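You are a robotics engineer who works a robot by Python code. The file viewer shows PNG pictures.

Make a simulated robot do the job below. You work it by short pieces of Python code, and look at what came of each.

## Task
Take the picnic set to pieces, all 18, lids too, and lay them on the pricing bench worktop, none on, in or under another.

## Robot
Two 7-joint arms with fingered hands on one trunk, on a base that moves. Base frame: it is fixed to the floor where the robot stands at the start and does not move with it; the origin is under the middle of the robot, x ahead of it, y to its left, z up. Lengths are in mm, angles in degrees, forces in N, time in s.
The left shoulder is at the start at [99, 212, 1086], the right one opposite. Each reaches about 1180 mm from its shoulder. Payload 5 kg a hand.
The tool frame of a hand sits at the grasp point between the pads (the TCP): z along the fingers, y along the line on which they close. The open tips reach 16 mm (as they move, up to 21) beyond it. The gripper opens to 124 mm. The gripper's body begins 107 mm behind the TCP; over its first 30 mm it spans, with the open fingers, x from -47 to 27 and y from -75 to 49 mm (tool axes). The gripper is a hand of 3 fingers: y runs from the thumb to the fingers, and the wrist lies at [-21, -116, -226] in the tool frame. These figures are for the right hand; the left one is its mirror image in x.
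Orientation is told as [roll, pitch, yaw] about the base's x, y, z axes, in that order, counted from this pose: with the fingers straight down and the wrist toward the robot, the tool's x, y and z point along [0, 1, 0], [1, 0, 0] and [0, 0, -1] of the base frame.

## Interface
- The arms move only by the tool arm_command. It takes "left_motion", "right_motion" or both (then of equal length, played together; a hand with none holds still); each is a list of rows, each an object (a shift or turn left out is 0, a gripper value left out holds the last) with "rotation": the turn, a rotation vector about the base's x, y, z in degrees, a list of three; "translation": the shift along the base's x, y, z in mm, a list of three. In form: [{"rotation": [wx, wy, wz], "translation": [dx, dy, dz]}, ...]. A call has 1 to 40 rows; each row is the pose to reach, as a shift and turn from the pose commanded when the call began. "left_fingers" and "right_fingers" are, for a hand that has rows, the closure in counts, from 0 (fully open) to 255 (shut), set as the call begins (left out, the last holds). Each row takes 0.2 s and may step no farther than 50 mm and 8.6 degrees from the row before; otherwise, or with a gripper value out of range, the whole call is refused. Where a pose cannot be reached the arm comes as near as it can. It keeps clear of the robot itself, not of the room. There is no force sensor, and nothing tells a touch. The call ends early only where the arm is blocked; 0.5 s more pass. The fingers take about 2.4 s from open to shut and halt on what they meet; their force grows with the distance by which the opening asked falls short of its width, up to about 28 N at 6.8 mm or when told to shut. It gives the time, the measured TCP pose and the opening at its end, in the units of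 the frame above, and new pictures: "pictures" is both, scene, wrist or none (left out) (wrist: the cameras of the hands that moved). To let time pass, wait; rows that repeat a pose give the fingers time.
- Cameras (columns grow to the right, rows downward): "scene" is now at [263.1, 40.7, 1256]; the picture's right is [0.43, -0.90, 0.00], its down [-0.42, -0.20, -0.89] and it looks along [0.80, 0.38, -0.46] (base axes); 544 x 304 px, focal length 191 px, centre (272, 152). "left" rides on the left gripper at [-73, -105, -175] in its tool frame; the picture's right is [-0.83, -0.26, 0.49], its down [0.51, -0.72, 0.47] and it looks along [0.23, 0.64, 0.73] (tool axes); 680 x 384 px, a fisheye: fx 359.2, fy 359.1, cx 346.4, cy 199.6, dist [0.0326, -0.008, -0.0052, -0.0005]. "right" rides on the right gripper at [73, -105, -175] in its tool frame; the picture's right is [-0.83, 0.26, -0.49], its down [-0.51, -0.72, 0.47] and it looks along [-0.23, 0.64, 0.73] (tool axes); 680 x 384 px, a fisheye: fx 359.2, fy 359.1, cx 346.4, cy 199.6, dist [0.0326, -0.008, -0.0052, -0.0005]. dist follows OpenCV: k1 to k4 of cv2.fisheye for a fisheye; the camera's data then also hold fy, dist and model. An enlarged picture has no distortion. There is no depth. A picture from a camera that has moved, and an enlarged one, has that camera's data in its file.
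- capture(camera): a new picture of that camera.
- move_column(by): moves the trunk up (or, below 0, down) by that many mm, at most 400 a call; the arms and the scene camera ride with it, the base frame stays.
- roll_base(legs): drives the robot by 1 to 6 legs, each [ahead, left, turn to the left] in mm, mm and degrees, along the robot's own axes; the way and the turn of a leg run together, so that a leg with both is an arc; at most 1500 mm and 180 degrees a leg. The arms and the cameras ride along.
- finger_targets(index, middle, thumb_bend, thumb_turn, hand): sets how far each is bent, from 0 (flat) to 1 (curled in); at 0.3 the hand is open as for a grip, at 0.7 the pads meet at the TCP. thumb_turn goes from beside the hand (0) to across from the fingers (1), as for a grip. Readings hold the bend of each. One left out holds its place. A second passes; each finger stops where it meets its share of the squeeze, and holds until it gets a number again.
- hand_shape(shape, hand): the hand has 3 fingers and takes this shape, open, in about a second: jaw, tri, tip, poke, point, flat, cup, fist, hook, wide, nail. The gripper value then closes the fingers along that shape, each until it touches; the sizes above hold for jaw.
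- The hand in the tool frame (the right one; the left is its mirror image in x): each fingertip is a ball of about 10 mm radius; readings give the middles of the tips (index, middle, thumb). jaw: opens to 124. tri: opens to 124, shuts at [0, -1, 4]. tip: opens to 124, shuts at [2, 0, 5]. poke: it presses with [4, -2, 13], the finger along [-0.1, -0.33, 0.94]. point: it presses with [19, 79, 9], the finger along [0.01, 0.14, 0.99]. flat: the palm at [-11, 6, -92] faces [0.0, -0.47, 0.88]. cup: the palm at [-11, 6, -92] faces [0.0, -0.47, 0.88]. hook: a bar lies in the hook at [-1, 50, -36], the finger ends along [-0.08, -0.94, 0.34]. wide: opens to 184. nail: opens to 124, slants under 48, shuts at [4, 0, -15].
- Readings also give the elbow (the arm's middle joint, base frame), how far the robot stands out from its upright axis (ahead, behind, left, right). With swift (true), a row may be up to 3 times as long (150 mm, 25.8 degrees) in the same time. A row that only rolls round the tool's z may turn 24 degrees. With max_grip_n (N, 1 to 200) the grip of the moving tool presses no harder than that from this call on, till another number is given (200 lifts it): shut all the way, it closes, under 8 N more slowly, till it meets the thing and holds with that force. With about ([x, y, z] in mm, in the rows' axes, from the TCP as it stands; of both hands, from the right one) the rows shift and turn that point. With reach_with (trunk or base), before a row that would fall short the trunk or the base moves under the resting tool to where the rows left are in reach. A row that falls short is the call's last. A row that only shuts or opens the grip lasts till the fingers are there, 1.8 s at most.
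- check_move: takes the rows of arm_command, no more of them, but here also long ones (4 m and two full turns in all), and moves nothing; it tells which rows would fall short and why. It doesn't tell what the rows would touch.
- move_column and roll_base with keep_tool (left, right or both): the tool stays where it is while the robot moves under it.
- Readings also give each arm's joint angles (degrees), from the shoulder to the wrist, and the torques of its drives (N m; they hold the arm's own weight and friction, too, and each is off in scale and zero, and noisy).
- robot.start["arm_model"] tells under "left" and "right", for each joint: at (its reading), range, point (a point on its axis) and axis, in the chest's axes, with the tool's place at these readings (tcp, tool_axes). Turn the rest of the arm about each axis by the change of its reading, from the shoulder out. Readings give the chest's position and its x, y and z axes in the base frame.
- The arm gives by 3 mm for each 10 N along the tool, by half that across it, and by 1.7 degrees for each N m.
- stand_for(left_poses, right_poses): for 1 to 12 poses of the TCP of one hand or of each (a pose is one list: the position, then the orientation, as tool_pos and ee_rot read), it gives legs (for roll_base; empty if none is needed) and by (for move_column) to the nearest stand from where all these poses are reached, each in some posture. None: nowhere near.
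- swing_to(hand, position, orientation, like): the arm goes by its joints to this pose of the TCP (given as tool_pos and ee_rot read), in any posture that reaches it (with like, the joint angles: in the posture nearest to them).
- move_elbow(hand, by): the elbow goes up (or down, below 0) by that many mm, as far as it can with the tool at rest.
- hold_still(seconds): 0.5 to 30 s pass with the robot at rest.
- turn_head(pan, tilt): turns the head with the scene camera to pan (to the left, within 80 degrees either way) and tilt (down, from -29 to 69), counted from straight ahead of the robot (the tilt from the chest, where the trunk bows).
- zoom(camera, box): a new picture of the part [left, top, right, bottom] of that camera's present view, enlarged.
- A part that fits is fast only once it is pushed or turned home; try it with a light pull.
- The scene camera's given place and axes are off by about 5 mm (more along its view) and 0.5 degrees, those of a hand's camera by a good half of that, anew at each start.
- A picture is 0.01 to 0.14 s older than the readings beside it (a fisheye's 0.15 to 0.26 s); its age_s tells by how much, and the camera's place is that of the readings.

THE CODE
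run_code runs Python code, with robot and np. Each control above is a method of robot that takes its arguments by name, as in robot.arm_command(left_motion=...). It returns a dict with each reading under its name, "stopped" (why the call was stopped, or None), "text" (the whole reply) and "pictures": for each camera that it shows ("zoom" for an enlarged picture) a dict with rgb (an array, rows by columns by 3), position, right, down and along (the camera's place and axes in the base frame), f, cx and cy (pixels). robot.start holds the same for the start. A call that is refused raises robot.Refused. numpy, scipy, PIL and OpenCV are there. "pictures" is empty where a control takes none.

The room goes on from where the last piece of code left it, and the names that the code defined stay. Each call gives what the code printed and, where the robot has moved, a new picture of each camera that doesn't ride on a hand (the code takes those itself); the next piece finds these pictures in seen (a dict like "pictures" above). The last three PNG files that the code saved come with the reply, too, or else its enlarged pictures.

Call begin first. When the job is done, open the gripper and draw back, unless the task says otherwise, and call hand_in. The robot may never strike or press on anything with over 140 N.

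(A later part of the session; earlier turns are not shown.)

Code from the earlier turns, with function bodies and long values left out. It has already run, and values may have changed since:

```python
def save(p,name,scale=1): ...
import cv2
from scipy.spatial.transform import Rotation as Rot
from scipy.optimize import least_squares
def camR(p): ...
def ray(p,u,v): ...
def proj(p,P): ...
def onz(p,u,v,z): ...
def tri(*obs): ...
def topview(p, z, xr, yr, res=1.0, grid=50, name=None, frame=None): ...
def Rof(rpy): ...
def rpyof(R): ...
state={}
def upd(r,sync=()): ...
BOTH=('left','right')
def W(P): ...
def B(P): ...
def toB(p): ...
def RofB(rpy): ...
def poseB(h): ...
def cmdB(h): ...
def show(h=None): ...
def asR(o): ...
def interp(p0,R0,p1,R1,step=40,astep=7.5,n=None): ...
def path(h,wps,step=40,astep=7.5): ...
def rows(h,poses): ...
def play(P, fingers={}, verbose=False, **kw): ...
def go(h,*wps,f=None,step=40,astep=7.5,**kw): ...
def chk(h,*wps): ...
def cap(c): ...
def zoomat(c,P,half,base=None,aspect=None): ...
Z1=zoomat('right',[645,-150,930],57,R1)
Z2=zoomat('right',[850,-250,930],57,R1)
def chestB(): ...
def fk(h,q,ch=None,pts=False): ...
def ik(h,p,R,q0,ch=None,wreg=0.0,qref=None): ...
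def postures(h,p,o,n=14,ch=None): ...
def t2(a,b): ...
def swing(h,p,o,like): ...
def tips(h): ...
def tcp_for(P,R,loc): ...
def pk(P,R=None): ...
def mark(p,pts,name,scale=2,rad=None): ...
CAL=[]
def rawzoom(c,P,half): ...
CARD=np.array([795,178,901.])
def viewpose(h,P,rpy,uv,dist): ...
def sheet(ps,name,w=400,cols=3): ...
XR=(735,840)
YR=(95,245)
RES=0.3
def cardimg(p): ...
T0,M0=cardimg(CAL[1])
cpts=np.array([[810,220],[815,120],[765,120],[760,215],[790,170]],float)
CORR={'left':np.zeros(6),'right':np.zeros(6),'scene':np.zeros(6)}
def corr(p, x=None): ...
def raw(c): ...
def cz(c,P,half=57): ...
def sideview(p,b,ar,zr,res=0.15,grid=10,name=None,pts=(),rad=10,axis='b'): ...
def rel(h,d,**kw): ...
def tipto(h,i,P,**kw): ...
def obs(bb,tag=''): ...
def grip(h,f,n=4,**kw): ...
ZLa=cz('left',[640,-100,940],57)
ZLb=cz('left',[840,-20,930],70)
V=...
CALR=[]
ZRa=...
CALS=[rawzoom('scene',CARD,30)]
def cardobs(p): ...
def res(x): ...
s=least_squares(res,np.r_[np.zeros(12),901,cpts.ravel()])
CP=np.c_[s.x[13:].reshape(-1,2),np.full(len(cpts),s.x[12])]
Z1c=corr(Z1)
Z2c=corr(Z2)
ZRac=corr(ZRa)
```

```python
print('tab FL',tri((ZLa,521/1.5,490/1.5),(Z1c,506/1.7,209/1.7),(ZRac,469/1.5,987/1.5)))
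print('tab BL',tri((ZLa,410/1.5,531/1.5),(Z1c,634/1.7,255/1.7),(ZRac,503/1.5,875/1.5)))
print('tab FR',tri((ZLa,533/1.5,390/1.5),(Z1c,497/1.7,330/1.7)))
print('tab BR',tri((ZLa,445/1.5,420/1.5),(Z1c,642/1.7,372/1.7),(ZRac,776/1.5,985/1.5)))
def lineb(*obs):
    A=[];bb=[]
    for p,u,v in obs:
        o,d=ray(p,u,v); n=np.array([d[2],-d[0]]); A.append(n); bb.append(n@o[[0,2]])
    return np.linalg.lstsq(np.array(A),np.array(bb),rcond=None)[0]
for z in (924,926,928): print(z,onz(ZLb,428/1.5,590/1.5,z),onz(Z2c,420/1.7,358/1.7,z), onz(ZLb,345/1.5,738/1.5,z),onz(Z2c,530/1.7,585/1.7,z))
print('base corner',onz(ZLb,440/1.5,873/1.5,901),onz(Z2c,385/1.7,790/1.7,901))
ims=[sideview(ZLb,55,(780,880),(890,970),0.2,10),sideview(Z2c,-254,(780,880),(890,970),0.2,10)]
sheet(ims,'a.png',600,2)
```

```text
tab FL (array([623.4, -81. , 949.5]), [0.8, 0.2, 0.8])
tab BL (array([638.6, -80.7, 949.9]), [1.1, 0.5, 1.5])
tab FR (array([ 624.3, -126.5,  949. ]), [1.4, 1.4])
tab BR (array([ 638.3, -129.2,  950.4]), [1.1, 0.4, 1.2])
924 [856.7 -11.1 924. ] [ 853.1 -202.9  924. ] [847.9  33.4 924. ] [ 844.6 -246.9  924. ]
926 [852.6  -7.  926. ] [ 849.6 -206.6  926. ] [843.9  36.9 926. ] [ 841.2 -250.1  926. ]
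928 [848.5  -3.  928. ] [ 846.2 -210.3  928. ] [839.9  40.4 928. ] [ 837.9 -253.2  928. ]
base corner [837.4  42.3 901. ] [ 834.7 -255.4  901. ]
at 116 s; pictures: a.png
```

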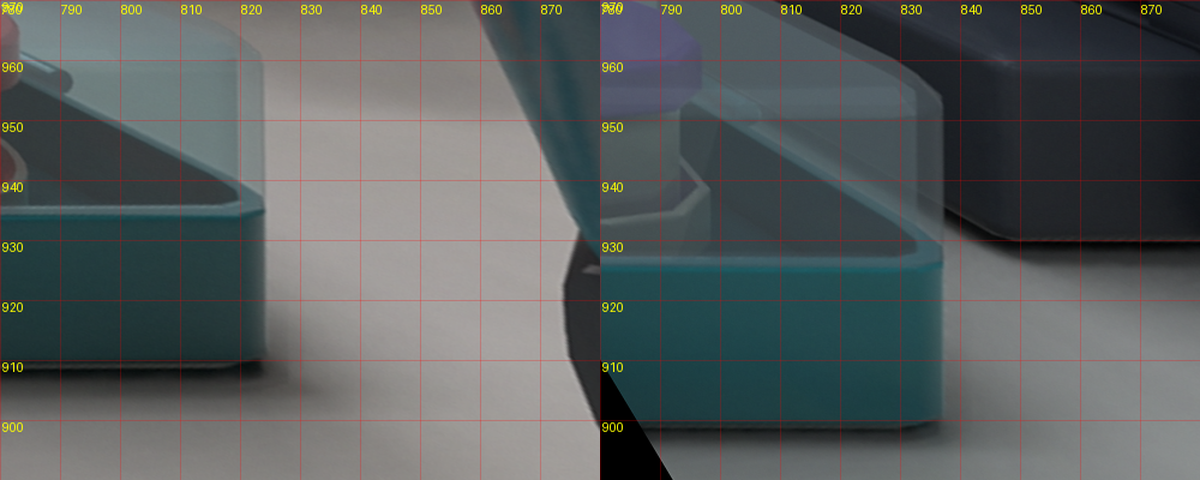

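```python
HINGE=np.array([846,0,928.])
def Ry(d): return Rot.from_euler('y',d,degrees=True).as_matrix()
def Rz(d): return Rot.from_euler('z',d,degrees=True).as_matrix()
def Rx(d): return Rot.from_euler('x',d,degrees=True).as_matrix()
Rt=Rof([0,-82,0]); pt=tcp_for([627.5,-103,948.5],Rt,[0,0,4.5])
def arc(th,p0=None,R0=None,H=None):
    H=HINGE if H is None else H; p0=pt if p0 is None else p0; R0=Rt if R0 is None else R0
    return H+Ry(th)@(p0-H),Ry(th)@R0
q=state['right_joint angles']
for th in (0,20,40,60,80,100,110):
    p,R=arc(th); q,e,m=ik('right',p,R,q,None,1.0); pts=fk('right',q,None,True)[2]; print(th,p,q,round(e,1),round(m),'elb',pts[3],'wr',pts[5])
chk('right',([600,-200,1060],[0,-40,0]),(pt+[-50,0,20],Rt),*[arc(t) for t in range(0,111,10)])
```

```text
0 [ 623.  -103.   949.1] [ 68.3  33.3 -83.4 120.  -76.9 -83.8  92.1] 0.0 24 elb [ 310.4 -560.9  883.6] wr [ 383.6 -124.3  865.9]
20 [ 643.7 -103.  1024.1] [ 68.4  29.9 -66.2 132.2 -44.4 -82.1  68.7] 0.0 12 elb [ 326.7 -537.7  881.5] wr [ 390.2 -124.3 1027.8]
40 [ 688.8 -103.  1087.5] [ 72.7  18.  -46.1 129.8 -14.3 -92.5  46.5] 0.0 14 elb [ 379.7 -451.6  887.8] wr [ 451.8 -124.3 1177.7]
60 [ 752.8 -103.  1131.6] [  83.9    8.9  -34.6  113.9    4.8 -105.    36.6] 0.0 10 elb [ 448.4 -381.9  954.9] wr [ 561.  -124.4 1297.4]
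80 [ 828.1 -103.  1151.2] [  98.     6.6  -33.9   88.4   22.2 -109.2   35.7] 0.0 6 elb [ 499.6 -363.  1060.6] wr [ 704.5 -124.4 1372.6]
100 [ 905.5 -103.  1143.9] [ 111.7   -1.5  -31.7   49.4   28.6 -106.8   25.7] 0.0 8 elb [ 521.8 -296.5 1173.2] wr [ 865.1 -124.4 1394.2]
110 [ 942.1 -103.  1130.3] [126.4 -11.1 -19.3   9.   19.  -94.8  14.2] 13.7 7 elb [ 504.  -224.3 1298.1] wr [ 928.4 -128.4 1381.7]
right hand would fall short: row 1, 2, 14 (row 1: joint 4 at its end (1 is at the shoulder); short by 23.0 mm and 6.0 degrees; no clear posture reaches the last pose from here; it does with the base 100.0 mm ahead and 0.0 to the left; it does with the tool turned by [24.0, -15.0, -10.0] degrees about the base axes; with reach_with the robot looks for a place from which the rows are in reach)
right fingertips at the last pose, as now bent (base frame): [[960.0, 176.0, 1109.0], [966.0, 153.0, 1110.0], [902.0, 150.0, 1144.0]]
at 116 s; pictures: scene
```

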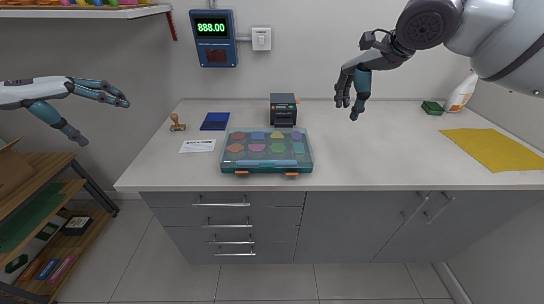

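```python
wp=[([720,-150,1080],[0,-30,0]),([670,-103,1030],[0,-65,0]),([600,-103,1000],Rt),(pt+[-35,0,0],Rt,15)]
r=chk('right',*wp)
if 'every row' in r['text']:
    go('left',([700,170,1010],[0,-40,-60]))
    go('right',*wp,f=212); show('right')
    def obs2(c,bb=-103,half=50,w=50,h='right'):
        ZL=cz('left',[c[0],bb,c[1]],half); t=tips(h)
        print('tips',t.round(1).tolist(),'err',poseB(h)[0]-cmdB(h)[0],'w',state[h+'_width'],state[h+'_joint torques'])
        return sideview(ZL,bb,(c[0]-w,c[0]+w),(c[1]-w,c[1]+w),w/300,10,None,t)
    obs2((610,945),w=60).save('a.png')
```

```text
every row is in reach
right fingertips at the last pose, as now bent (base frame): [[601.0, 73.0, 983.0], [608.0, 50.0, 983.0], [593.0, 62.0, 913.0]]
right B [ 588.8 -103.5  950.6] [  2.2 -82.1  -3. ] err [ 0.7 -0.5  1.5] w 18.1 q [80.3, 32.9, -100.3, 122.9, -73.5, -98.8, 92.9] elb [ 366.4 -555.   939.7]
tips [[596.0, -94.6, 970.4], [596.3, -119.3, 969.4], [590.4, -102.4, 929.3]] err [ 0.7 -0.5  1.5] w 18.1 [37.66, 1.15, 9.52, 7.3, -2.19, -0.01, 0.47]
at 122 s; pictures: scene, a.png
```

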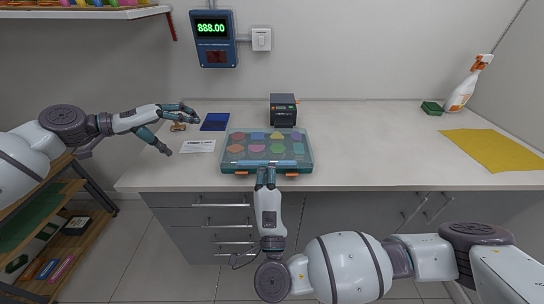

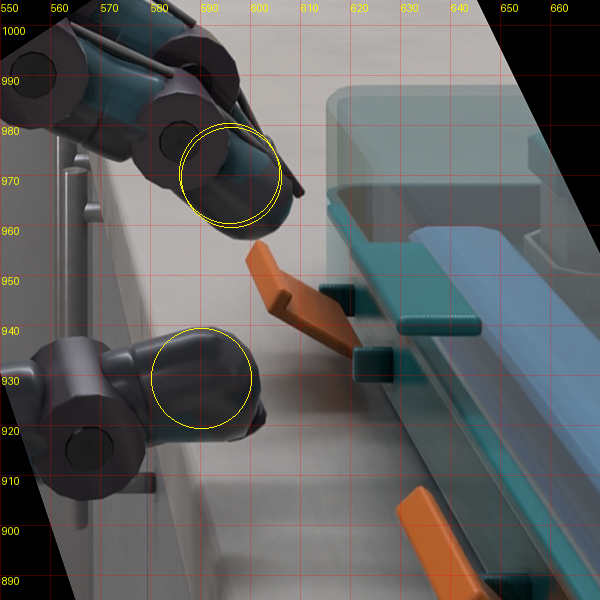

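```python
grip('right',232,3)
ims=[]
tipto('right',2,[610,-105,935],step=8); ims.append(obs2((620,945),half=35,w=35))
tipto('right',2,[623,-105,935.5],step=3); ims.append(obs2((620,945),half=35,w=35))
sheet(ims,'a.png',600,2)
```

```text
tips [[615.7, -97.5, 964.0], [616.3, -120.9, 964.1], [609.9, -104.9, 932.7]] err [ 0.6 -0.6 -0.5] w 10.4 [37.64, 2.89, 10.11, 7.58, -2.14, -0.05, 0.43]
tips [[626.9, -98.5, 967.1], [627.5, -121.9, 967.2], [621.0, -105.9, 935.8]] err [-1.4 -1.6 -0.2] w 10.4 [40.34, 2.07, 11.29, 6.71, -2.1, -0.01, 0.35]
at 126 s; pictures: scene, a.png
```

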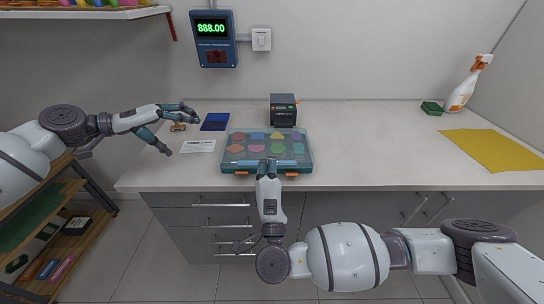

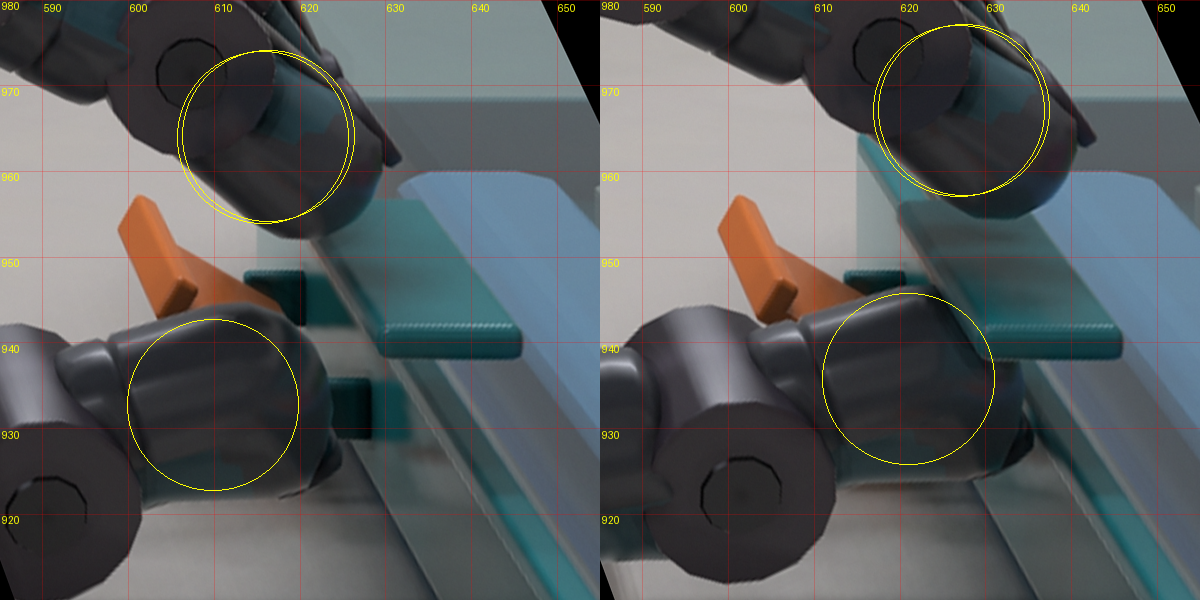

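```python
ims=[]
rel('right',[-6,0,-1],step=3)
p,R=cmdB('right'); t=tips('right')[2]; D=Ry(18)
go('right',(t+D@(p-t),D@R),f=205); ims.append(obs2((620,945),half=35,w=35))
tipto('right',2,[626,-105,934.5],step=2); ims.append(obs2((620,945),half=35,w=35))
rel('right',[1,0,12],step=2); ims.append(obs2((620,945),half=35,w=35))
sheet(ims,'a.png',500,3)
```

```text
tips [[634.2, -96.0, 968.6], [635.1, -120.0, 968.7], [614.8, -105.3, 929.1]] err [-0.4 -0.5 -0.5] w 22.4 [38.83, 1.71, 11.01, 7.13, -2.49, 0.09, 0.42]
tips [[644.9, -96.4, 974.8], [645.7, -120.4, 974.9], [624.5, -106.2, 934.0]] err [-0.9 -1.2  0.2] w 22.7 [40.85, 2.06, 11.31, 6.13, -2.49, 0.08, 0.46]
tips [[645.5, -97.9, 986.4], [646.4, -121.9, 986.5], [625.1, -107.7, 945.6]] err [-1.3 -2.7 -0.2] w 22.6 [42.29, 2.9, 12.28, 5.42, -2.79, 0.05, 0.47]
at 132 s; pictures: scene, a.png
```

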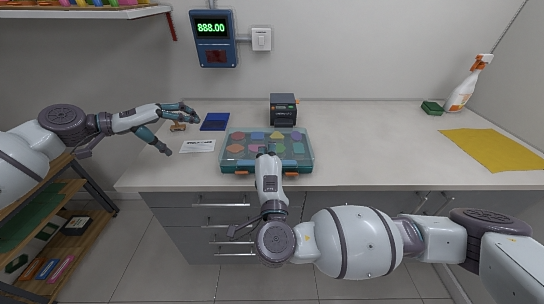

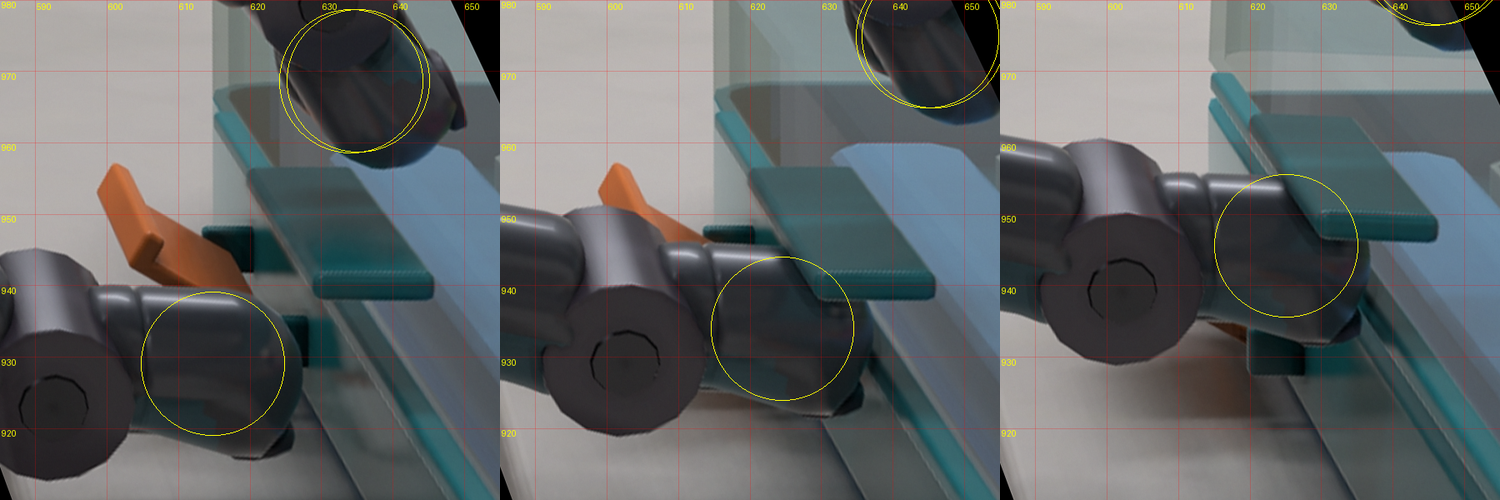

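```python
ims=[]
pL,RL=cmdB('right'); TH0=2.3
def larc(th,lag=0,shr=0):
    p,R=arc(th-TH0,pL,RL)
    t=p+R@np.array(TL); D=Ry(-lag); u=(HINGE-t)*[1,0,1]; u/=np.linalg.norm(u)
    return t+D@(p-t)+shr*u,D@R
TL=state['right_fingertips'][2]
def lobs(w=40):
    t=tips('right')[2]; return obs2((t[0]+8,t[2]+10),half=42,w=w)
go('right',*[larc(t,0,0.5) for t in np.arange(4,12.1,2)]); ims.append(lobs())
go('right',larc(10,0,0.5),step=3); ims.append(lobs())
sheet(ims,'a.png',600,2)
```

```text
tips [[658.9, -96.0, 1019.6], [660.0, -120.0, 1019.5], [632.6, -105.1, 984.2]] err [-1.  -0.9  0.4] w 23.9 [43.34, 2.66, 12.29, 4.06, -2.8, 0.34, 0.39]
tips [[655.9, -95.5, 1012.8], [656.8, -119.5, 1012.7], [630.4, -104.5, 976.7]] err [-1.1 -0.3  0.2] w 25.7 [41.94, 3.38, 12.7, 4.98, -2.96, 0.1, 0.37]
at 134 s; pictures: scene, a.png
```

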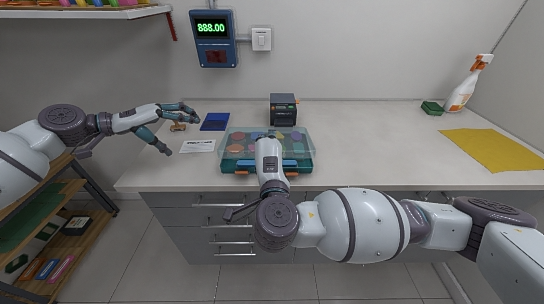

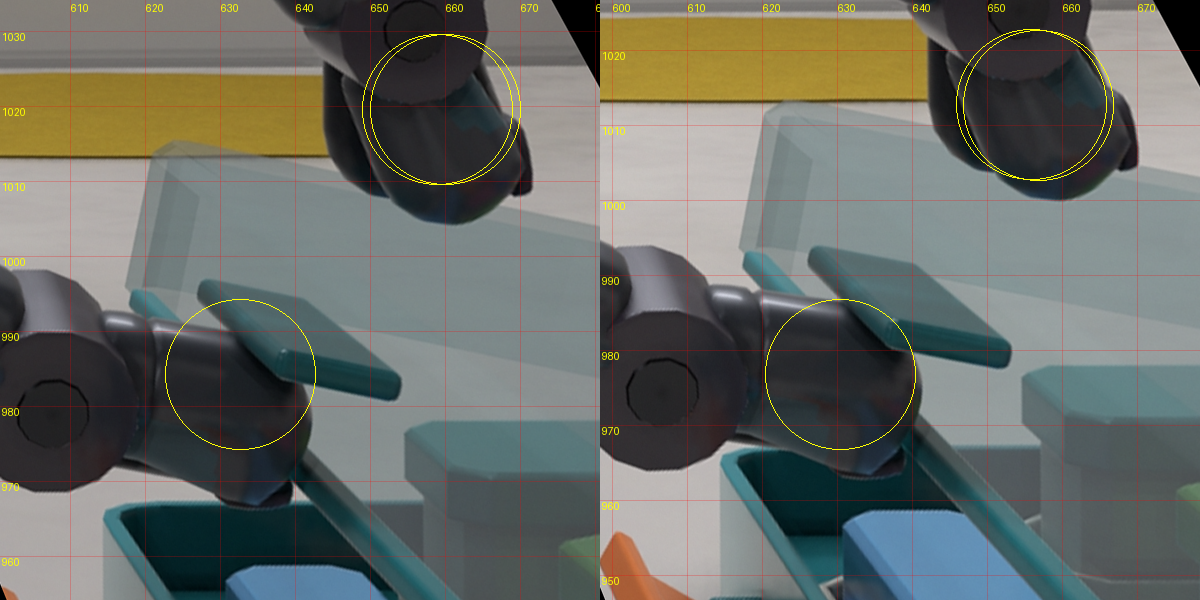

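```python
ims=[]; cur=10
def lidto(th,lag0=0,lag1=0,st=2.5):
    global cur
    n=max(1,int(abs(th-cur)/st)); ok=go('right',*[larc(cur+(th-cur)*i/n,lag0+(lag1-lag0)*i/n,1.0) for i in range(1,n+1)]); cur=th; return ok
for th in (25,42,60):
    ok=lidto(th); ims.append(lobs())
    if not ok: break
show('right'); sheet(ims,'a.png',500,3)
```

```text
tips [[684.0, -95.7, 1060.0], [685.0, -119.7, 1059.8], [650.1, -106.1, 1031.2]] err [-1.7 -0.6  1.6] w 23.6 [45.44, 0.77, 12.09, 2.0, -2.82, 0.83, 0.48]
tips [[729.6, -97.0, 1099.2], [730.4, -121.0, 1098.8], [690.2, -105.6, 1081.4]] err [-1.2 -1.9 -0.3] w 23.1 [49.32, -0.73, 12.47, 0.86, -2.43, 0.79, 0.39]
tips [[788.5, -97.6, 1126.6], [789.3, -120.8, 1126.1], [745.5, -105.9, 1122.9]] err [-0.8 -1.7 -0.1] w 23.8 [56.71, -2.3, 12.96, 2.98, -1.74, 0.84, 0.43]
right B [ 766.5 -106.1 1128.8] [-0.5 -6.5 -0.1] err [-0.8 -1.7 -0.1] w 23.8 q [105.9, 22.6, -56.1, 102.7, 40.0, -102.4, 58.0] elb [ 487.5 -481.4 1123.4]
at 139 s; pictures: scene, a.png
```

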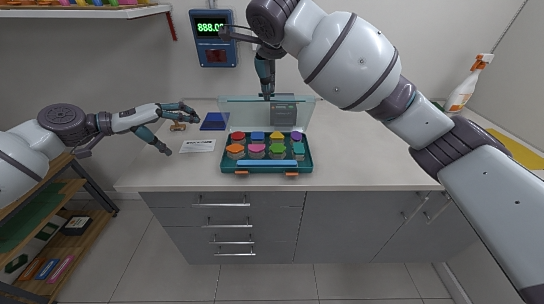

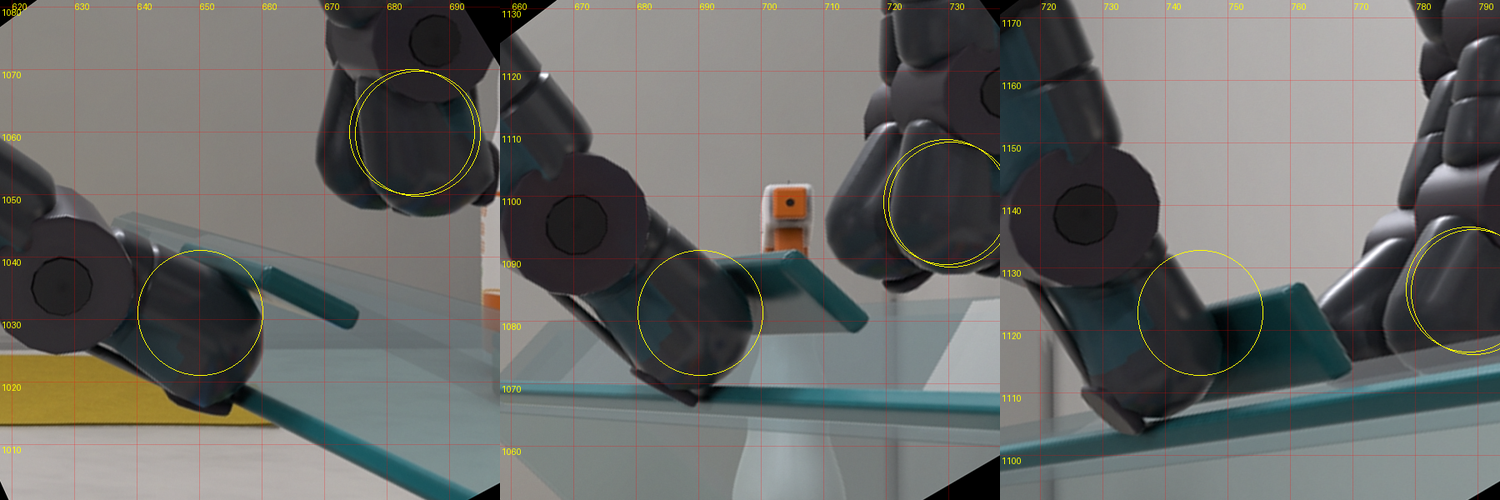

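```python
ims=[]
ok=lidto(75,0,2); ims.append(lobs())
if ok: ok=lidto(88,2,4,2); ims.append(lobs())
show('right'); sheet(ims,'a.png',600,2)
save(cap('left'),'b.png',1.5)
for th in (92,96,100,104,108): chk('right',larc(th,6,3))
```

```text
tips [[842.7, -96.8, 1135.1], [843.5, -120.0, 1134.4], [798.3, -105.5, 1140.6]] err [-0.1 -0.9 -1. ] w 23.4 [62.44, -2.41, 12.16, 2.73, -1.4, 0.98, 0.34]
tips [[891.9, -97.1, 1132.6], [892.4, -120.3, 1131.9], [849.3, -105.6, 1146.5]] err [ 1.6 -1.2 -0.3] w 23.3 [66.95, -1.28, 10.44, 4.52, -0.91, 0.72, 0.28]
right B [ 872.8 -105.6 1143.6] [-0.6 17.6 -0.2] err [ 1.6 -1.2 -0.3] w 23.3 q [117.6, 10.6, -58.9, 60.3, 57.7, -101.5, 40.5] elb [ 523.3 -386.1 1212.8]
every row is in reach
right fingertips at the last pose, as now bent (base frame): [[897.0, 156.0, 1128.0], [904.0, 134.0, 1128.0], [859.0, 137.0, 1144.0]]
every row is in reach
right fingertips at the last pose, as now bent (base frame): [[911.0, 160.0, 1124.0], [917.0, 138.0, 1124.0], [874.0, 141.0, 1142.0]]
every row is in reach
right fingertips at the last pose, as now bent (base frame): [[924.0, 163.0, 1118.0], [930.0, 141.0, 1118.0], [888.0, 145.0, 1140.0]]
right hand would fall short: row 1 (row 1: the arm is stretched; short by 11.0 mm and 2.0 degrees; no clear posture reaches the last pose from here; it does with the base 100.0 mm ahead and 0.0 to the left; it does with the tool turned by [23.0, -15.0, -11.0] degrees about the base axes; with reach_with the robot looks for a place from which the rows are in reach)
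right fingertips at the last pose, as now bent (base frame): [[936.0, 167.0, 1111.0], [943.0, 145.0, 1112.0], [902.0, 149.0, 1136.0]]
right hand would fall short: row 1 (row 1: the arm is stretched; short by 28.0 mm and 6.0 degrees; no clear posture reaches the last pose from here; it does with the base 200.0 mm ahead and 0.0 to the left; it does with the tool turned by [22.0, -16.0, -12.0] degrees about the base axes; with reach_with the robot looks for a place from which the rows are in reach)
right fingertips at the last pose, as now bent (base frame): [[948.0, 170.0, 1104.0], [955.0, 148.0, 1104.0], [916.0, 153.0, 1131.0]]
at 142 s; pictures: scene, a.png, b.png
```

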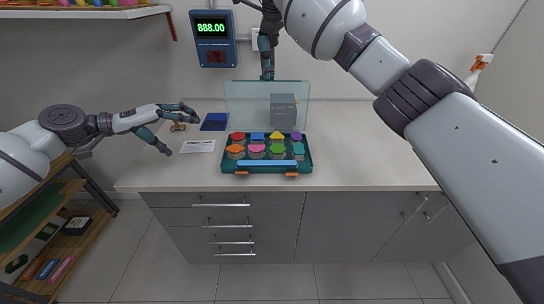

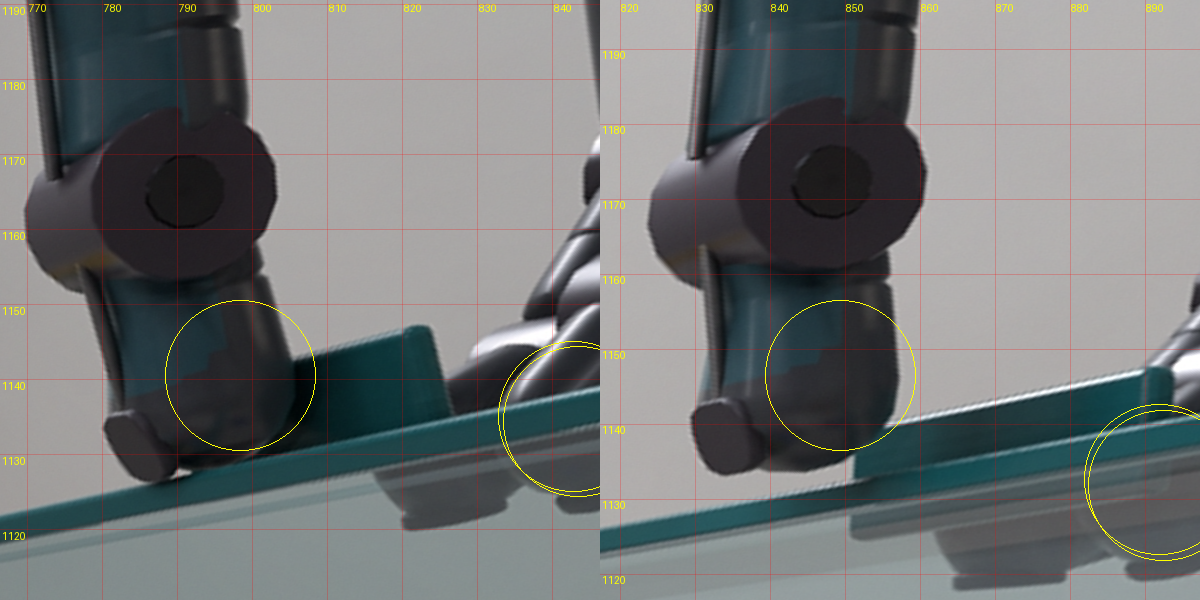

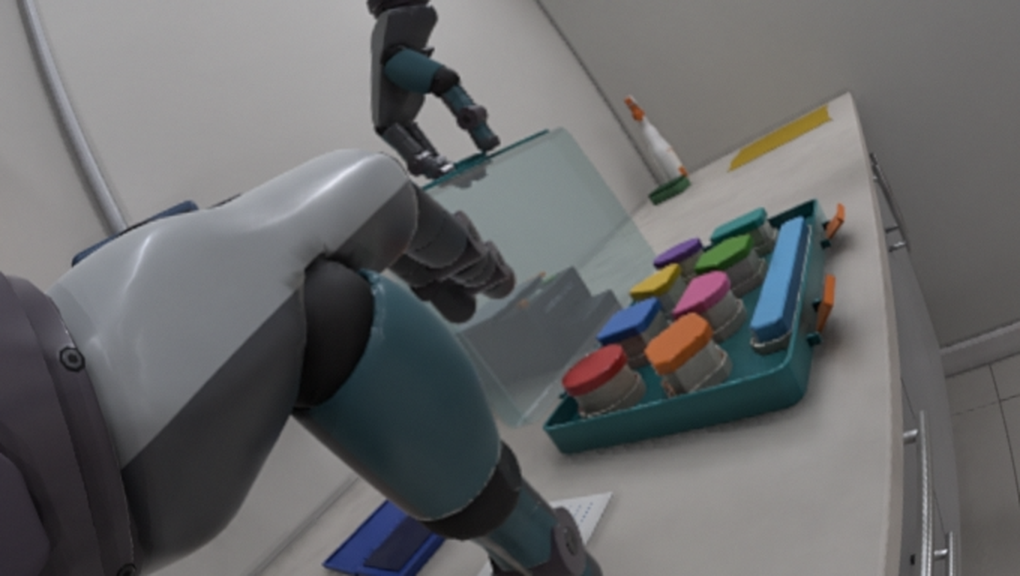

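```python
c0={h:cmdB(h) for h in BOTH}
r=upd(robot.roll_base(legs=[[110,0,0]],keep_tool='both'),BOTH); print(state['robot x, y, heading']); show()
print(c0['right'][0])
ims=[lobs()]
ok=lidto(96,4,4,2); ims.append(lobs())
ok=lidto(102,4,4,2); ims.append(lobs())
sheet(ims,'a.png',500,3)
```

```text
[106.9, -89.8, 16.0]
left B [ 700.7  168.5 1011.7] [  0.1 -40.  -59.9] err [0. 0. 0.] w 123.9 q [45.8, 83.8, -25.5, 117.2, 153.8, -30.7, -78.1] elb [ 204.   571.6 1157.2]
right B [ 870.  -104.9 1144.6] [-0.5 17.5 -0.1] err [0. 0. 0.] w 23.3 q [113.3, 18.3, -57.5, 84.8, 61.8, -109.7, 54.3] elb [ 620.3 -448.8 1179.3]
[ 871.2 -104.4 1143.9]
tips [[889.1, -96.3, 1133.7], [889.7, -119.5, 1132.9], [846.5, -105.0, 1147.5]] err [0. 0. 0.] w 23.3 [61.88, -3.39, 12.19, 2.21, -0.96, 0.61, 0.36]
tips [[917.3, -95.2, 1125.9], [917.8, -118.4, 1124.9], [877.1, -103.9, 1145.6]] err [-1.   0.6  1.1] w 23.3 [65.18, -2.91, 11.89, 2.24, -0.74, 0.42, 0.2]
tips [[938.3, -93.2, 1115.7], [938.5, -116.4, 1114.5], [900.4, -102.1, 1139.6]] err [-0.2  2.5 -0.5] w 23.3 [66.85, -1.8, 11.09, 2.3, -0.63, 0.59, 0.28]
at 148 s; pictures: scene, a.png
```

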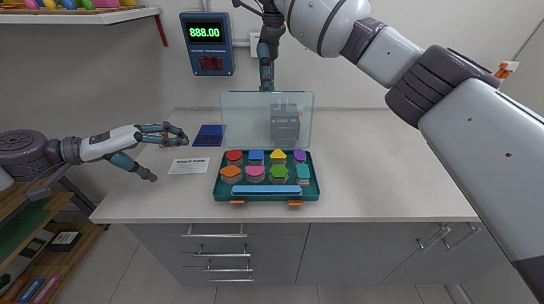

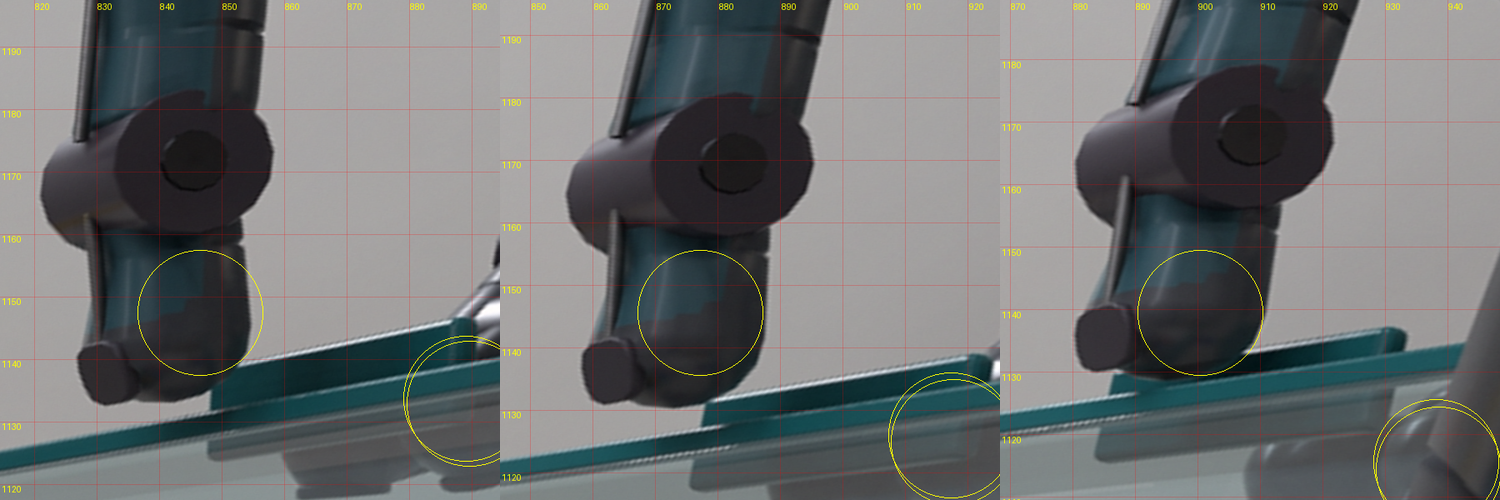

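```python
def lidview():
    ZL=cz('left',[900,-103,1120],42); return sideview(ZL,-103,(860,970),(1080,1170),0.2,10,None,tips('right'))
ims=[lidview()]
grip('right',170,4); ims.append(lidview())
sheet(ims,'a.png',600,2)
```

```text
at 150 s; pictures: scene, a.png
```

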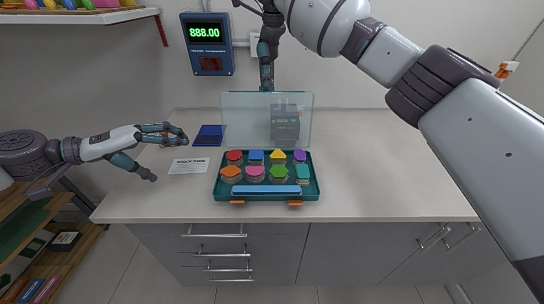

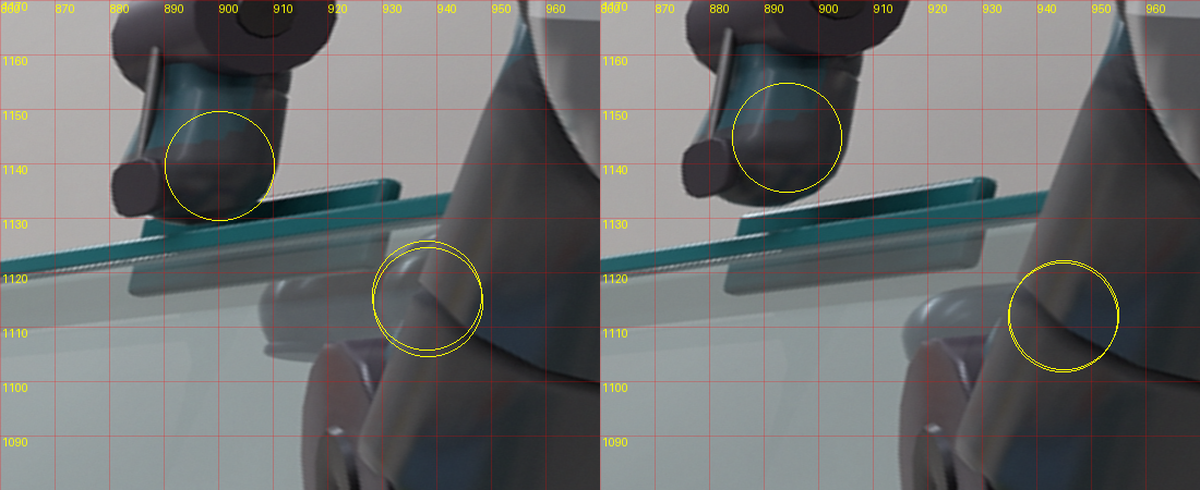

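```python
rel('right',[0,0,45],step=10)
go('right',([800,-330,1200],[0,5,10]),([740,-300,1100],[0,10,10])); show('right')
go('left',([720,130,1130],[0,-10,-30]),([720,110,1100],[0,10,-10])); show('left')
CC=np.array([740,-105,940.])
ZA=cz('right',CC,125); ZB=cz('left',CC,125); ZS=zoomat('scene',CC,58)
save(ZA,'a.png',1.5); save(ZB,'b.png',1.5); save(ZS,'c.png',2)
```

```text
right B [ 741.1 -299.2 1099.7] [-0.1  9.8 10.1] err [ 1.1  0.8 -0.3] w 39.2 q [116.9, 54.9, -70.9, 118.4, 75.6, -89.3, 51.4] elb [ 455.7 -701.8 1220.1]
left B [ 718.5  111.9 1099.6] [-0.   9.9 -9.8] err [-1.5  1.9 -0.4] w 123.9 q [98.6, 55.6, -47.9, 121.4, 71.6, -99.2, 45.5] elb [ 434.9  474.5 1136.5]
at 157 s; pictures: scene, a.png, b.png, c.png
```

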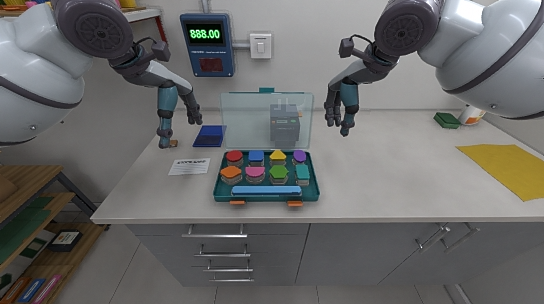

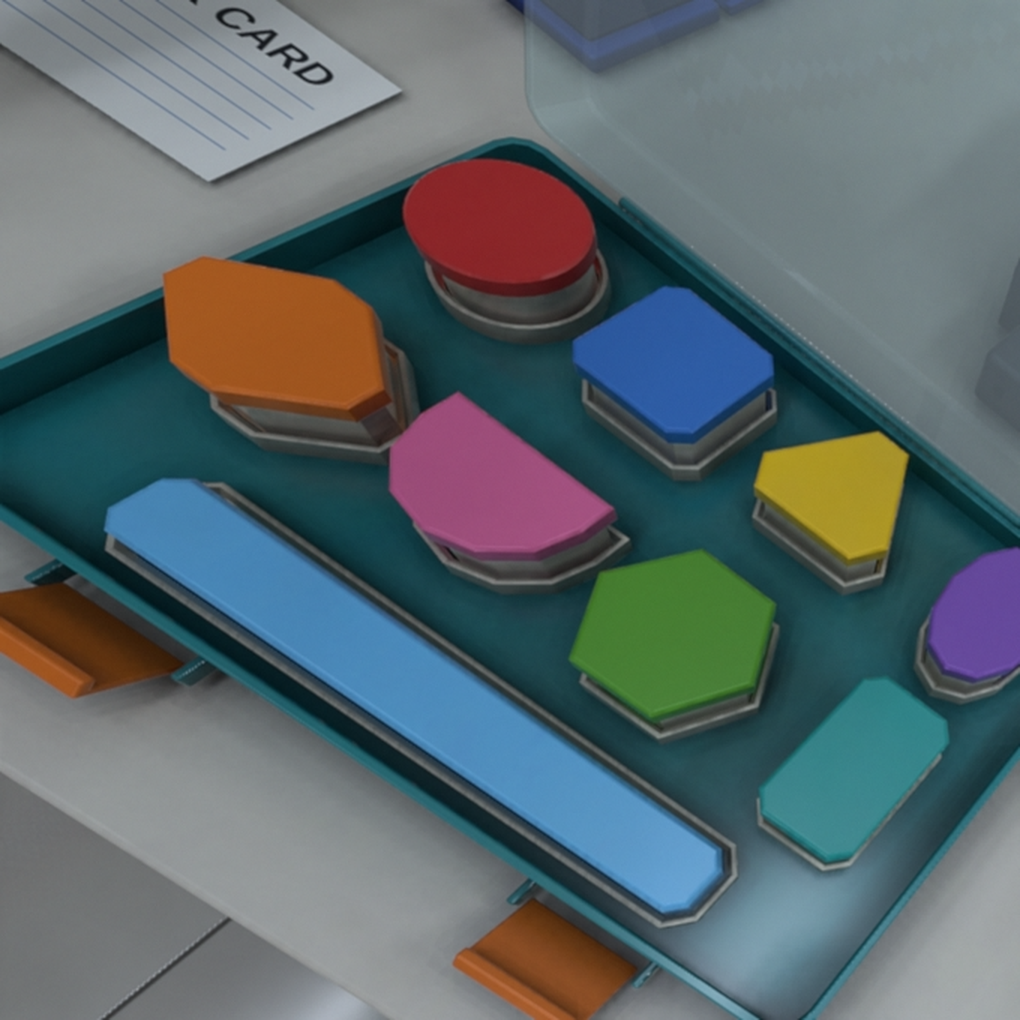

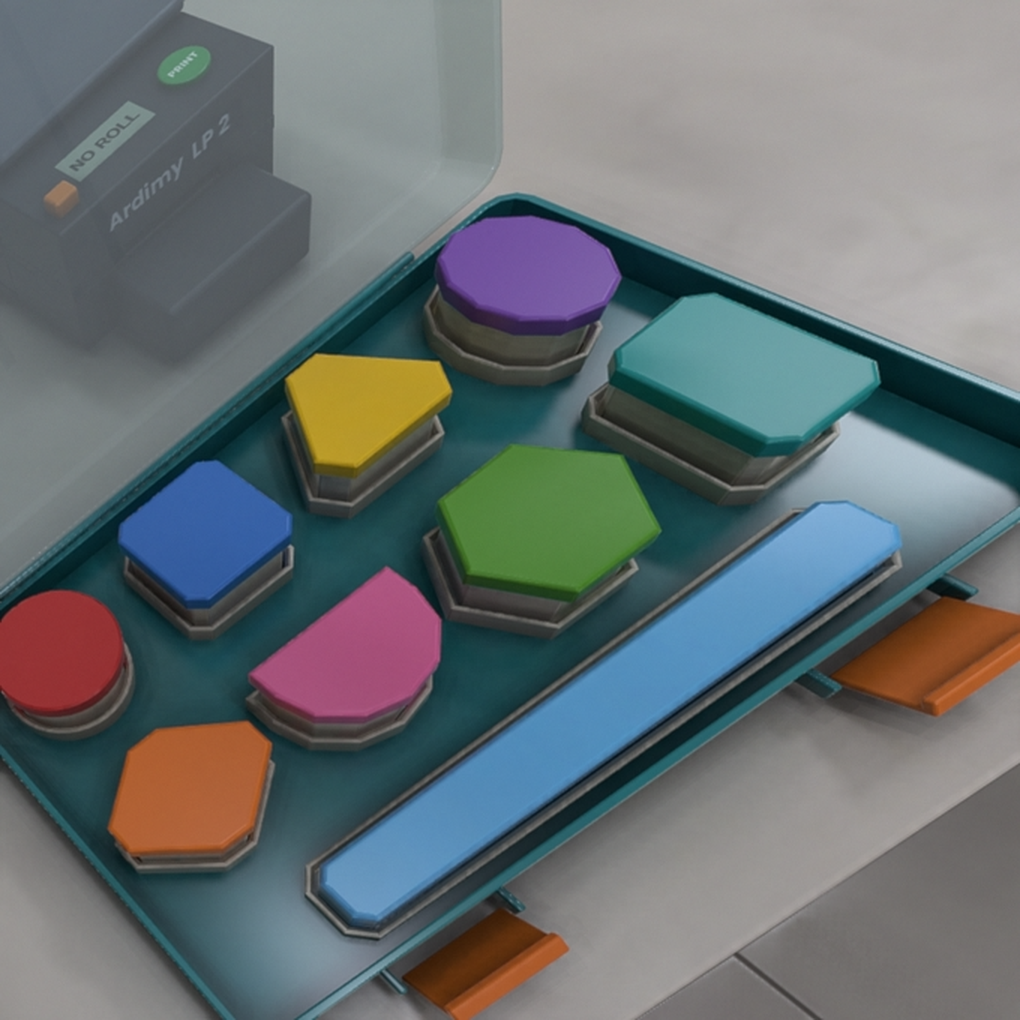

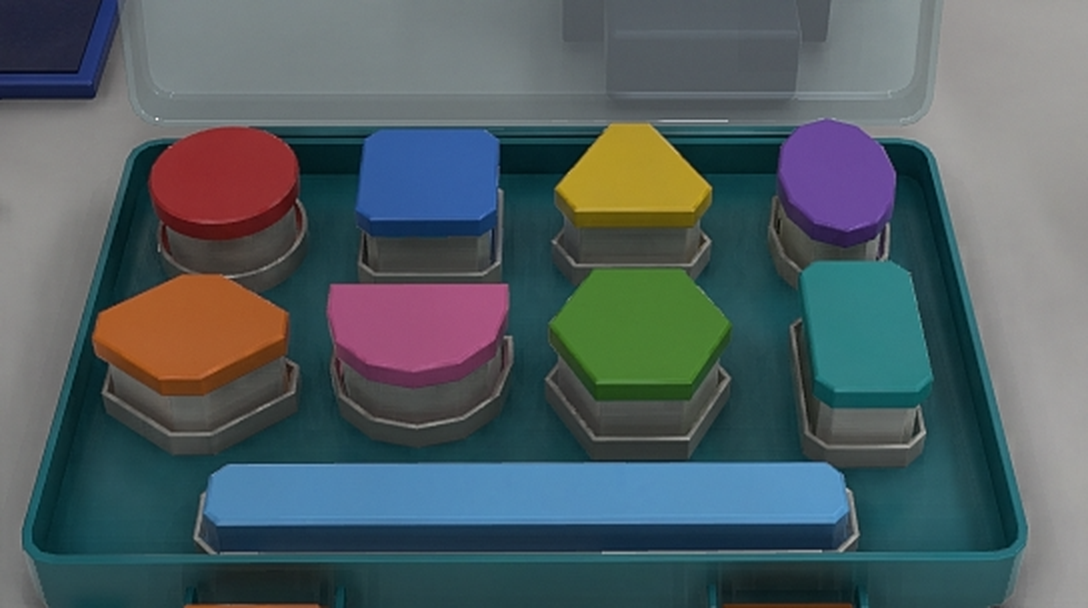

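```python
def t3(a,b): return tri((ZA,a[0]/1.5,a[1]/1.5),(ZB,b[0]/1.5,b[1]/1.5))
print('pink back-left',t3((459,393),(250,680)),'back-right',t3((615,510),(387,567)))
print('green back-right',t3((776,604),(624,454)),'back-left',t3((702,550),(513,445)))
print('green front-right top',t3((654,716),(578,591)))
print('yellow tip',t3((879,432),(286,378)))
print('long lid',t3((198,481),(322,872)),t3((690,902),(897,527)))
print('socket green front-right',t3((661,738),(637,565)))
sheet([topview(ZA,946,(630,850),(-270,60),0.3,20),topview(ZB,946,(630,850),(-270,60),0.3,20)],'a.png',1100,1)
```

```text
pink back-left (array([736.6, -37.4, 946.4]), [1.7, 1.7]) back-right (array([737.3, -97.6, 947.6]), [1.0, 1.0])
green back-right (array([ 726.8, -161.4,  967.2]), [13.7, 13.7]) back-left (array([ 734.8, -136.8,  980.1]), [2.1, 2.1])
green front-right top (array([ 698.7, -147. ,  907.9]), [0.2, 0.2])
yellow tip (array([ 822. , -134.2,  948.1]), [1.2, 1.2])
long lid (array([673.7,  -9.6, 928.7]), [1.4, 1.4]) (array([ 656.8, -203.4,  929.7]), [1.5, 1.5])
socket green front-right (array([ 692.3, -157.5,  922.3]), [0.4, 0.4])
at 157 s; pictures: a.png
```

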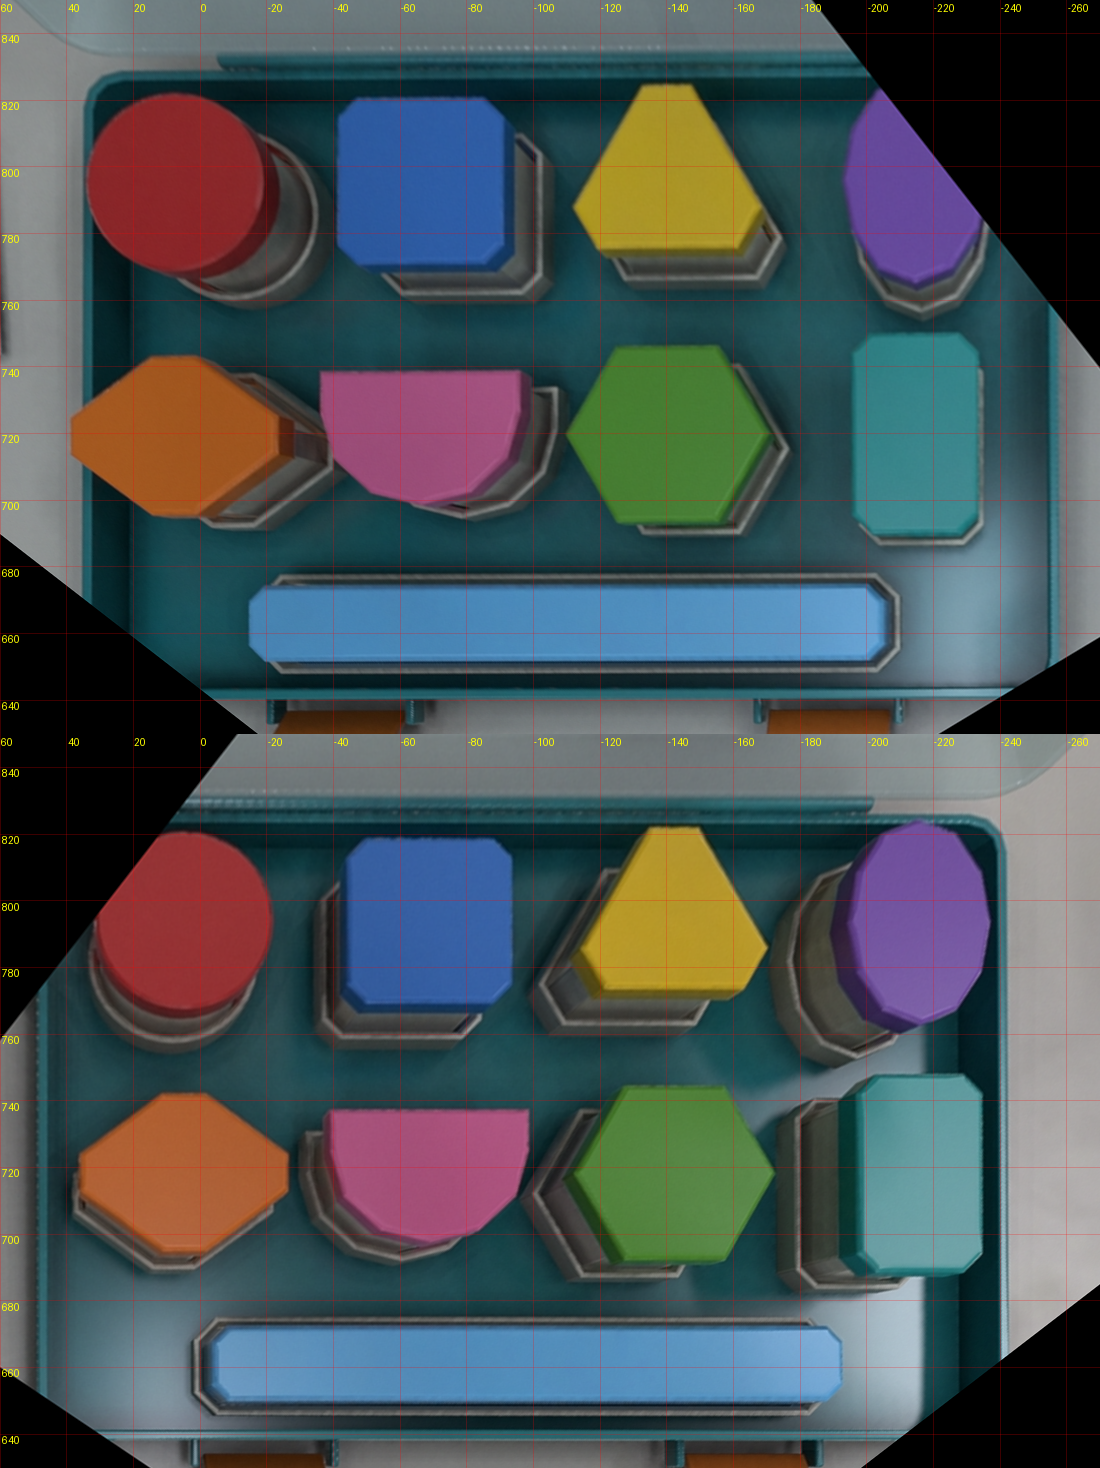

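```python
go('right',([740,-330,1060],[0,0,0]))
go('left',([700,60,1130],[0,-40,-60])); show()
ims=[]; ims2=[]
for sh,f in (('tip',150),('tri',150),('nail',150),('nail',205)):
    upd(robot.hand_shape(shape=sh,hand='right')); grip('right',f,6); print(sh,f,state['right_width'],state['right_fingertips'],state['right_bend'])
    p,R=poseB('right'); ZL=cz('left',p+[0,0,50],70)
    ims.append(sideview(ZL,p[1],(p[0]-90,p[0]+110),(p[2]-30,p[2]+140),0.5,20,None,tips('right')))
    ZZ=zoomat('scene',p+[0,0,40],45); ims2.append(ZZ)
sheet(ims,'a.png',500,2); sheet(ims2,'b.png',544,2)
```

```text
left B [ 698.7   61.4 1131.2] [  0.3 -40.3 -60.1] err [-1.3  1.4  1.2] w 123.9 q [63.4, 71.4, -24.7, 126.1, 111.3, -34.2, -27.1] elb [ 271.2  543.5 1098.7]
right B [ 740.2 -327.7 1061.8] [-0.1  0.   0. ] err [0.2 2.3 1.8] w 39.2 q [112.0, 60.8, -72.1, 126.7, 61.0, -85.4, 63.8] elb [ 418.2 -728.3 1194.7]
tip 150 49.4 [[1.0, 32.6, 4.8], [-12.4, -3.9, -55.4], [0.1, -36.5, 4.3]] [0.53, 0.93, 0.54, 1.0]
tri 150 50.9 [[11.8, 35.4, 4.7], [-12.8, 34.8, 5.1], [0.1, -35.3, 2.7]] [0.54, 0.54, 0.53, 1.0]
nail 150 51.1 [[3.4, 35.0, -11.7], [-12.9, -3.9, -56.4], [2.3, -35.9, -11.9]] [0.61, 0.93, 0.43, 1.0]
nail 205 24.8 [[3.8, 21.6, -14.4], [-13.5, -3.9, -56.9], [1.6, -23.1, -15.3]] [0.72, 0.93, 0.5, 1.0]
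at 176 s; pictures: scene, a.png, b.png
```

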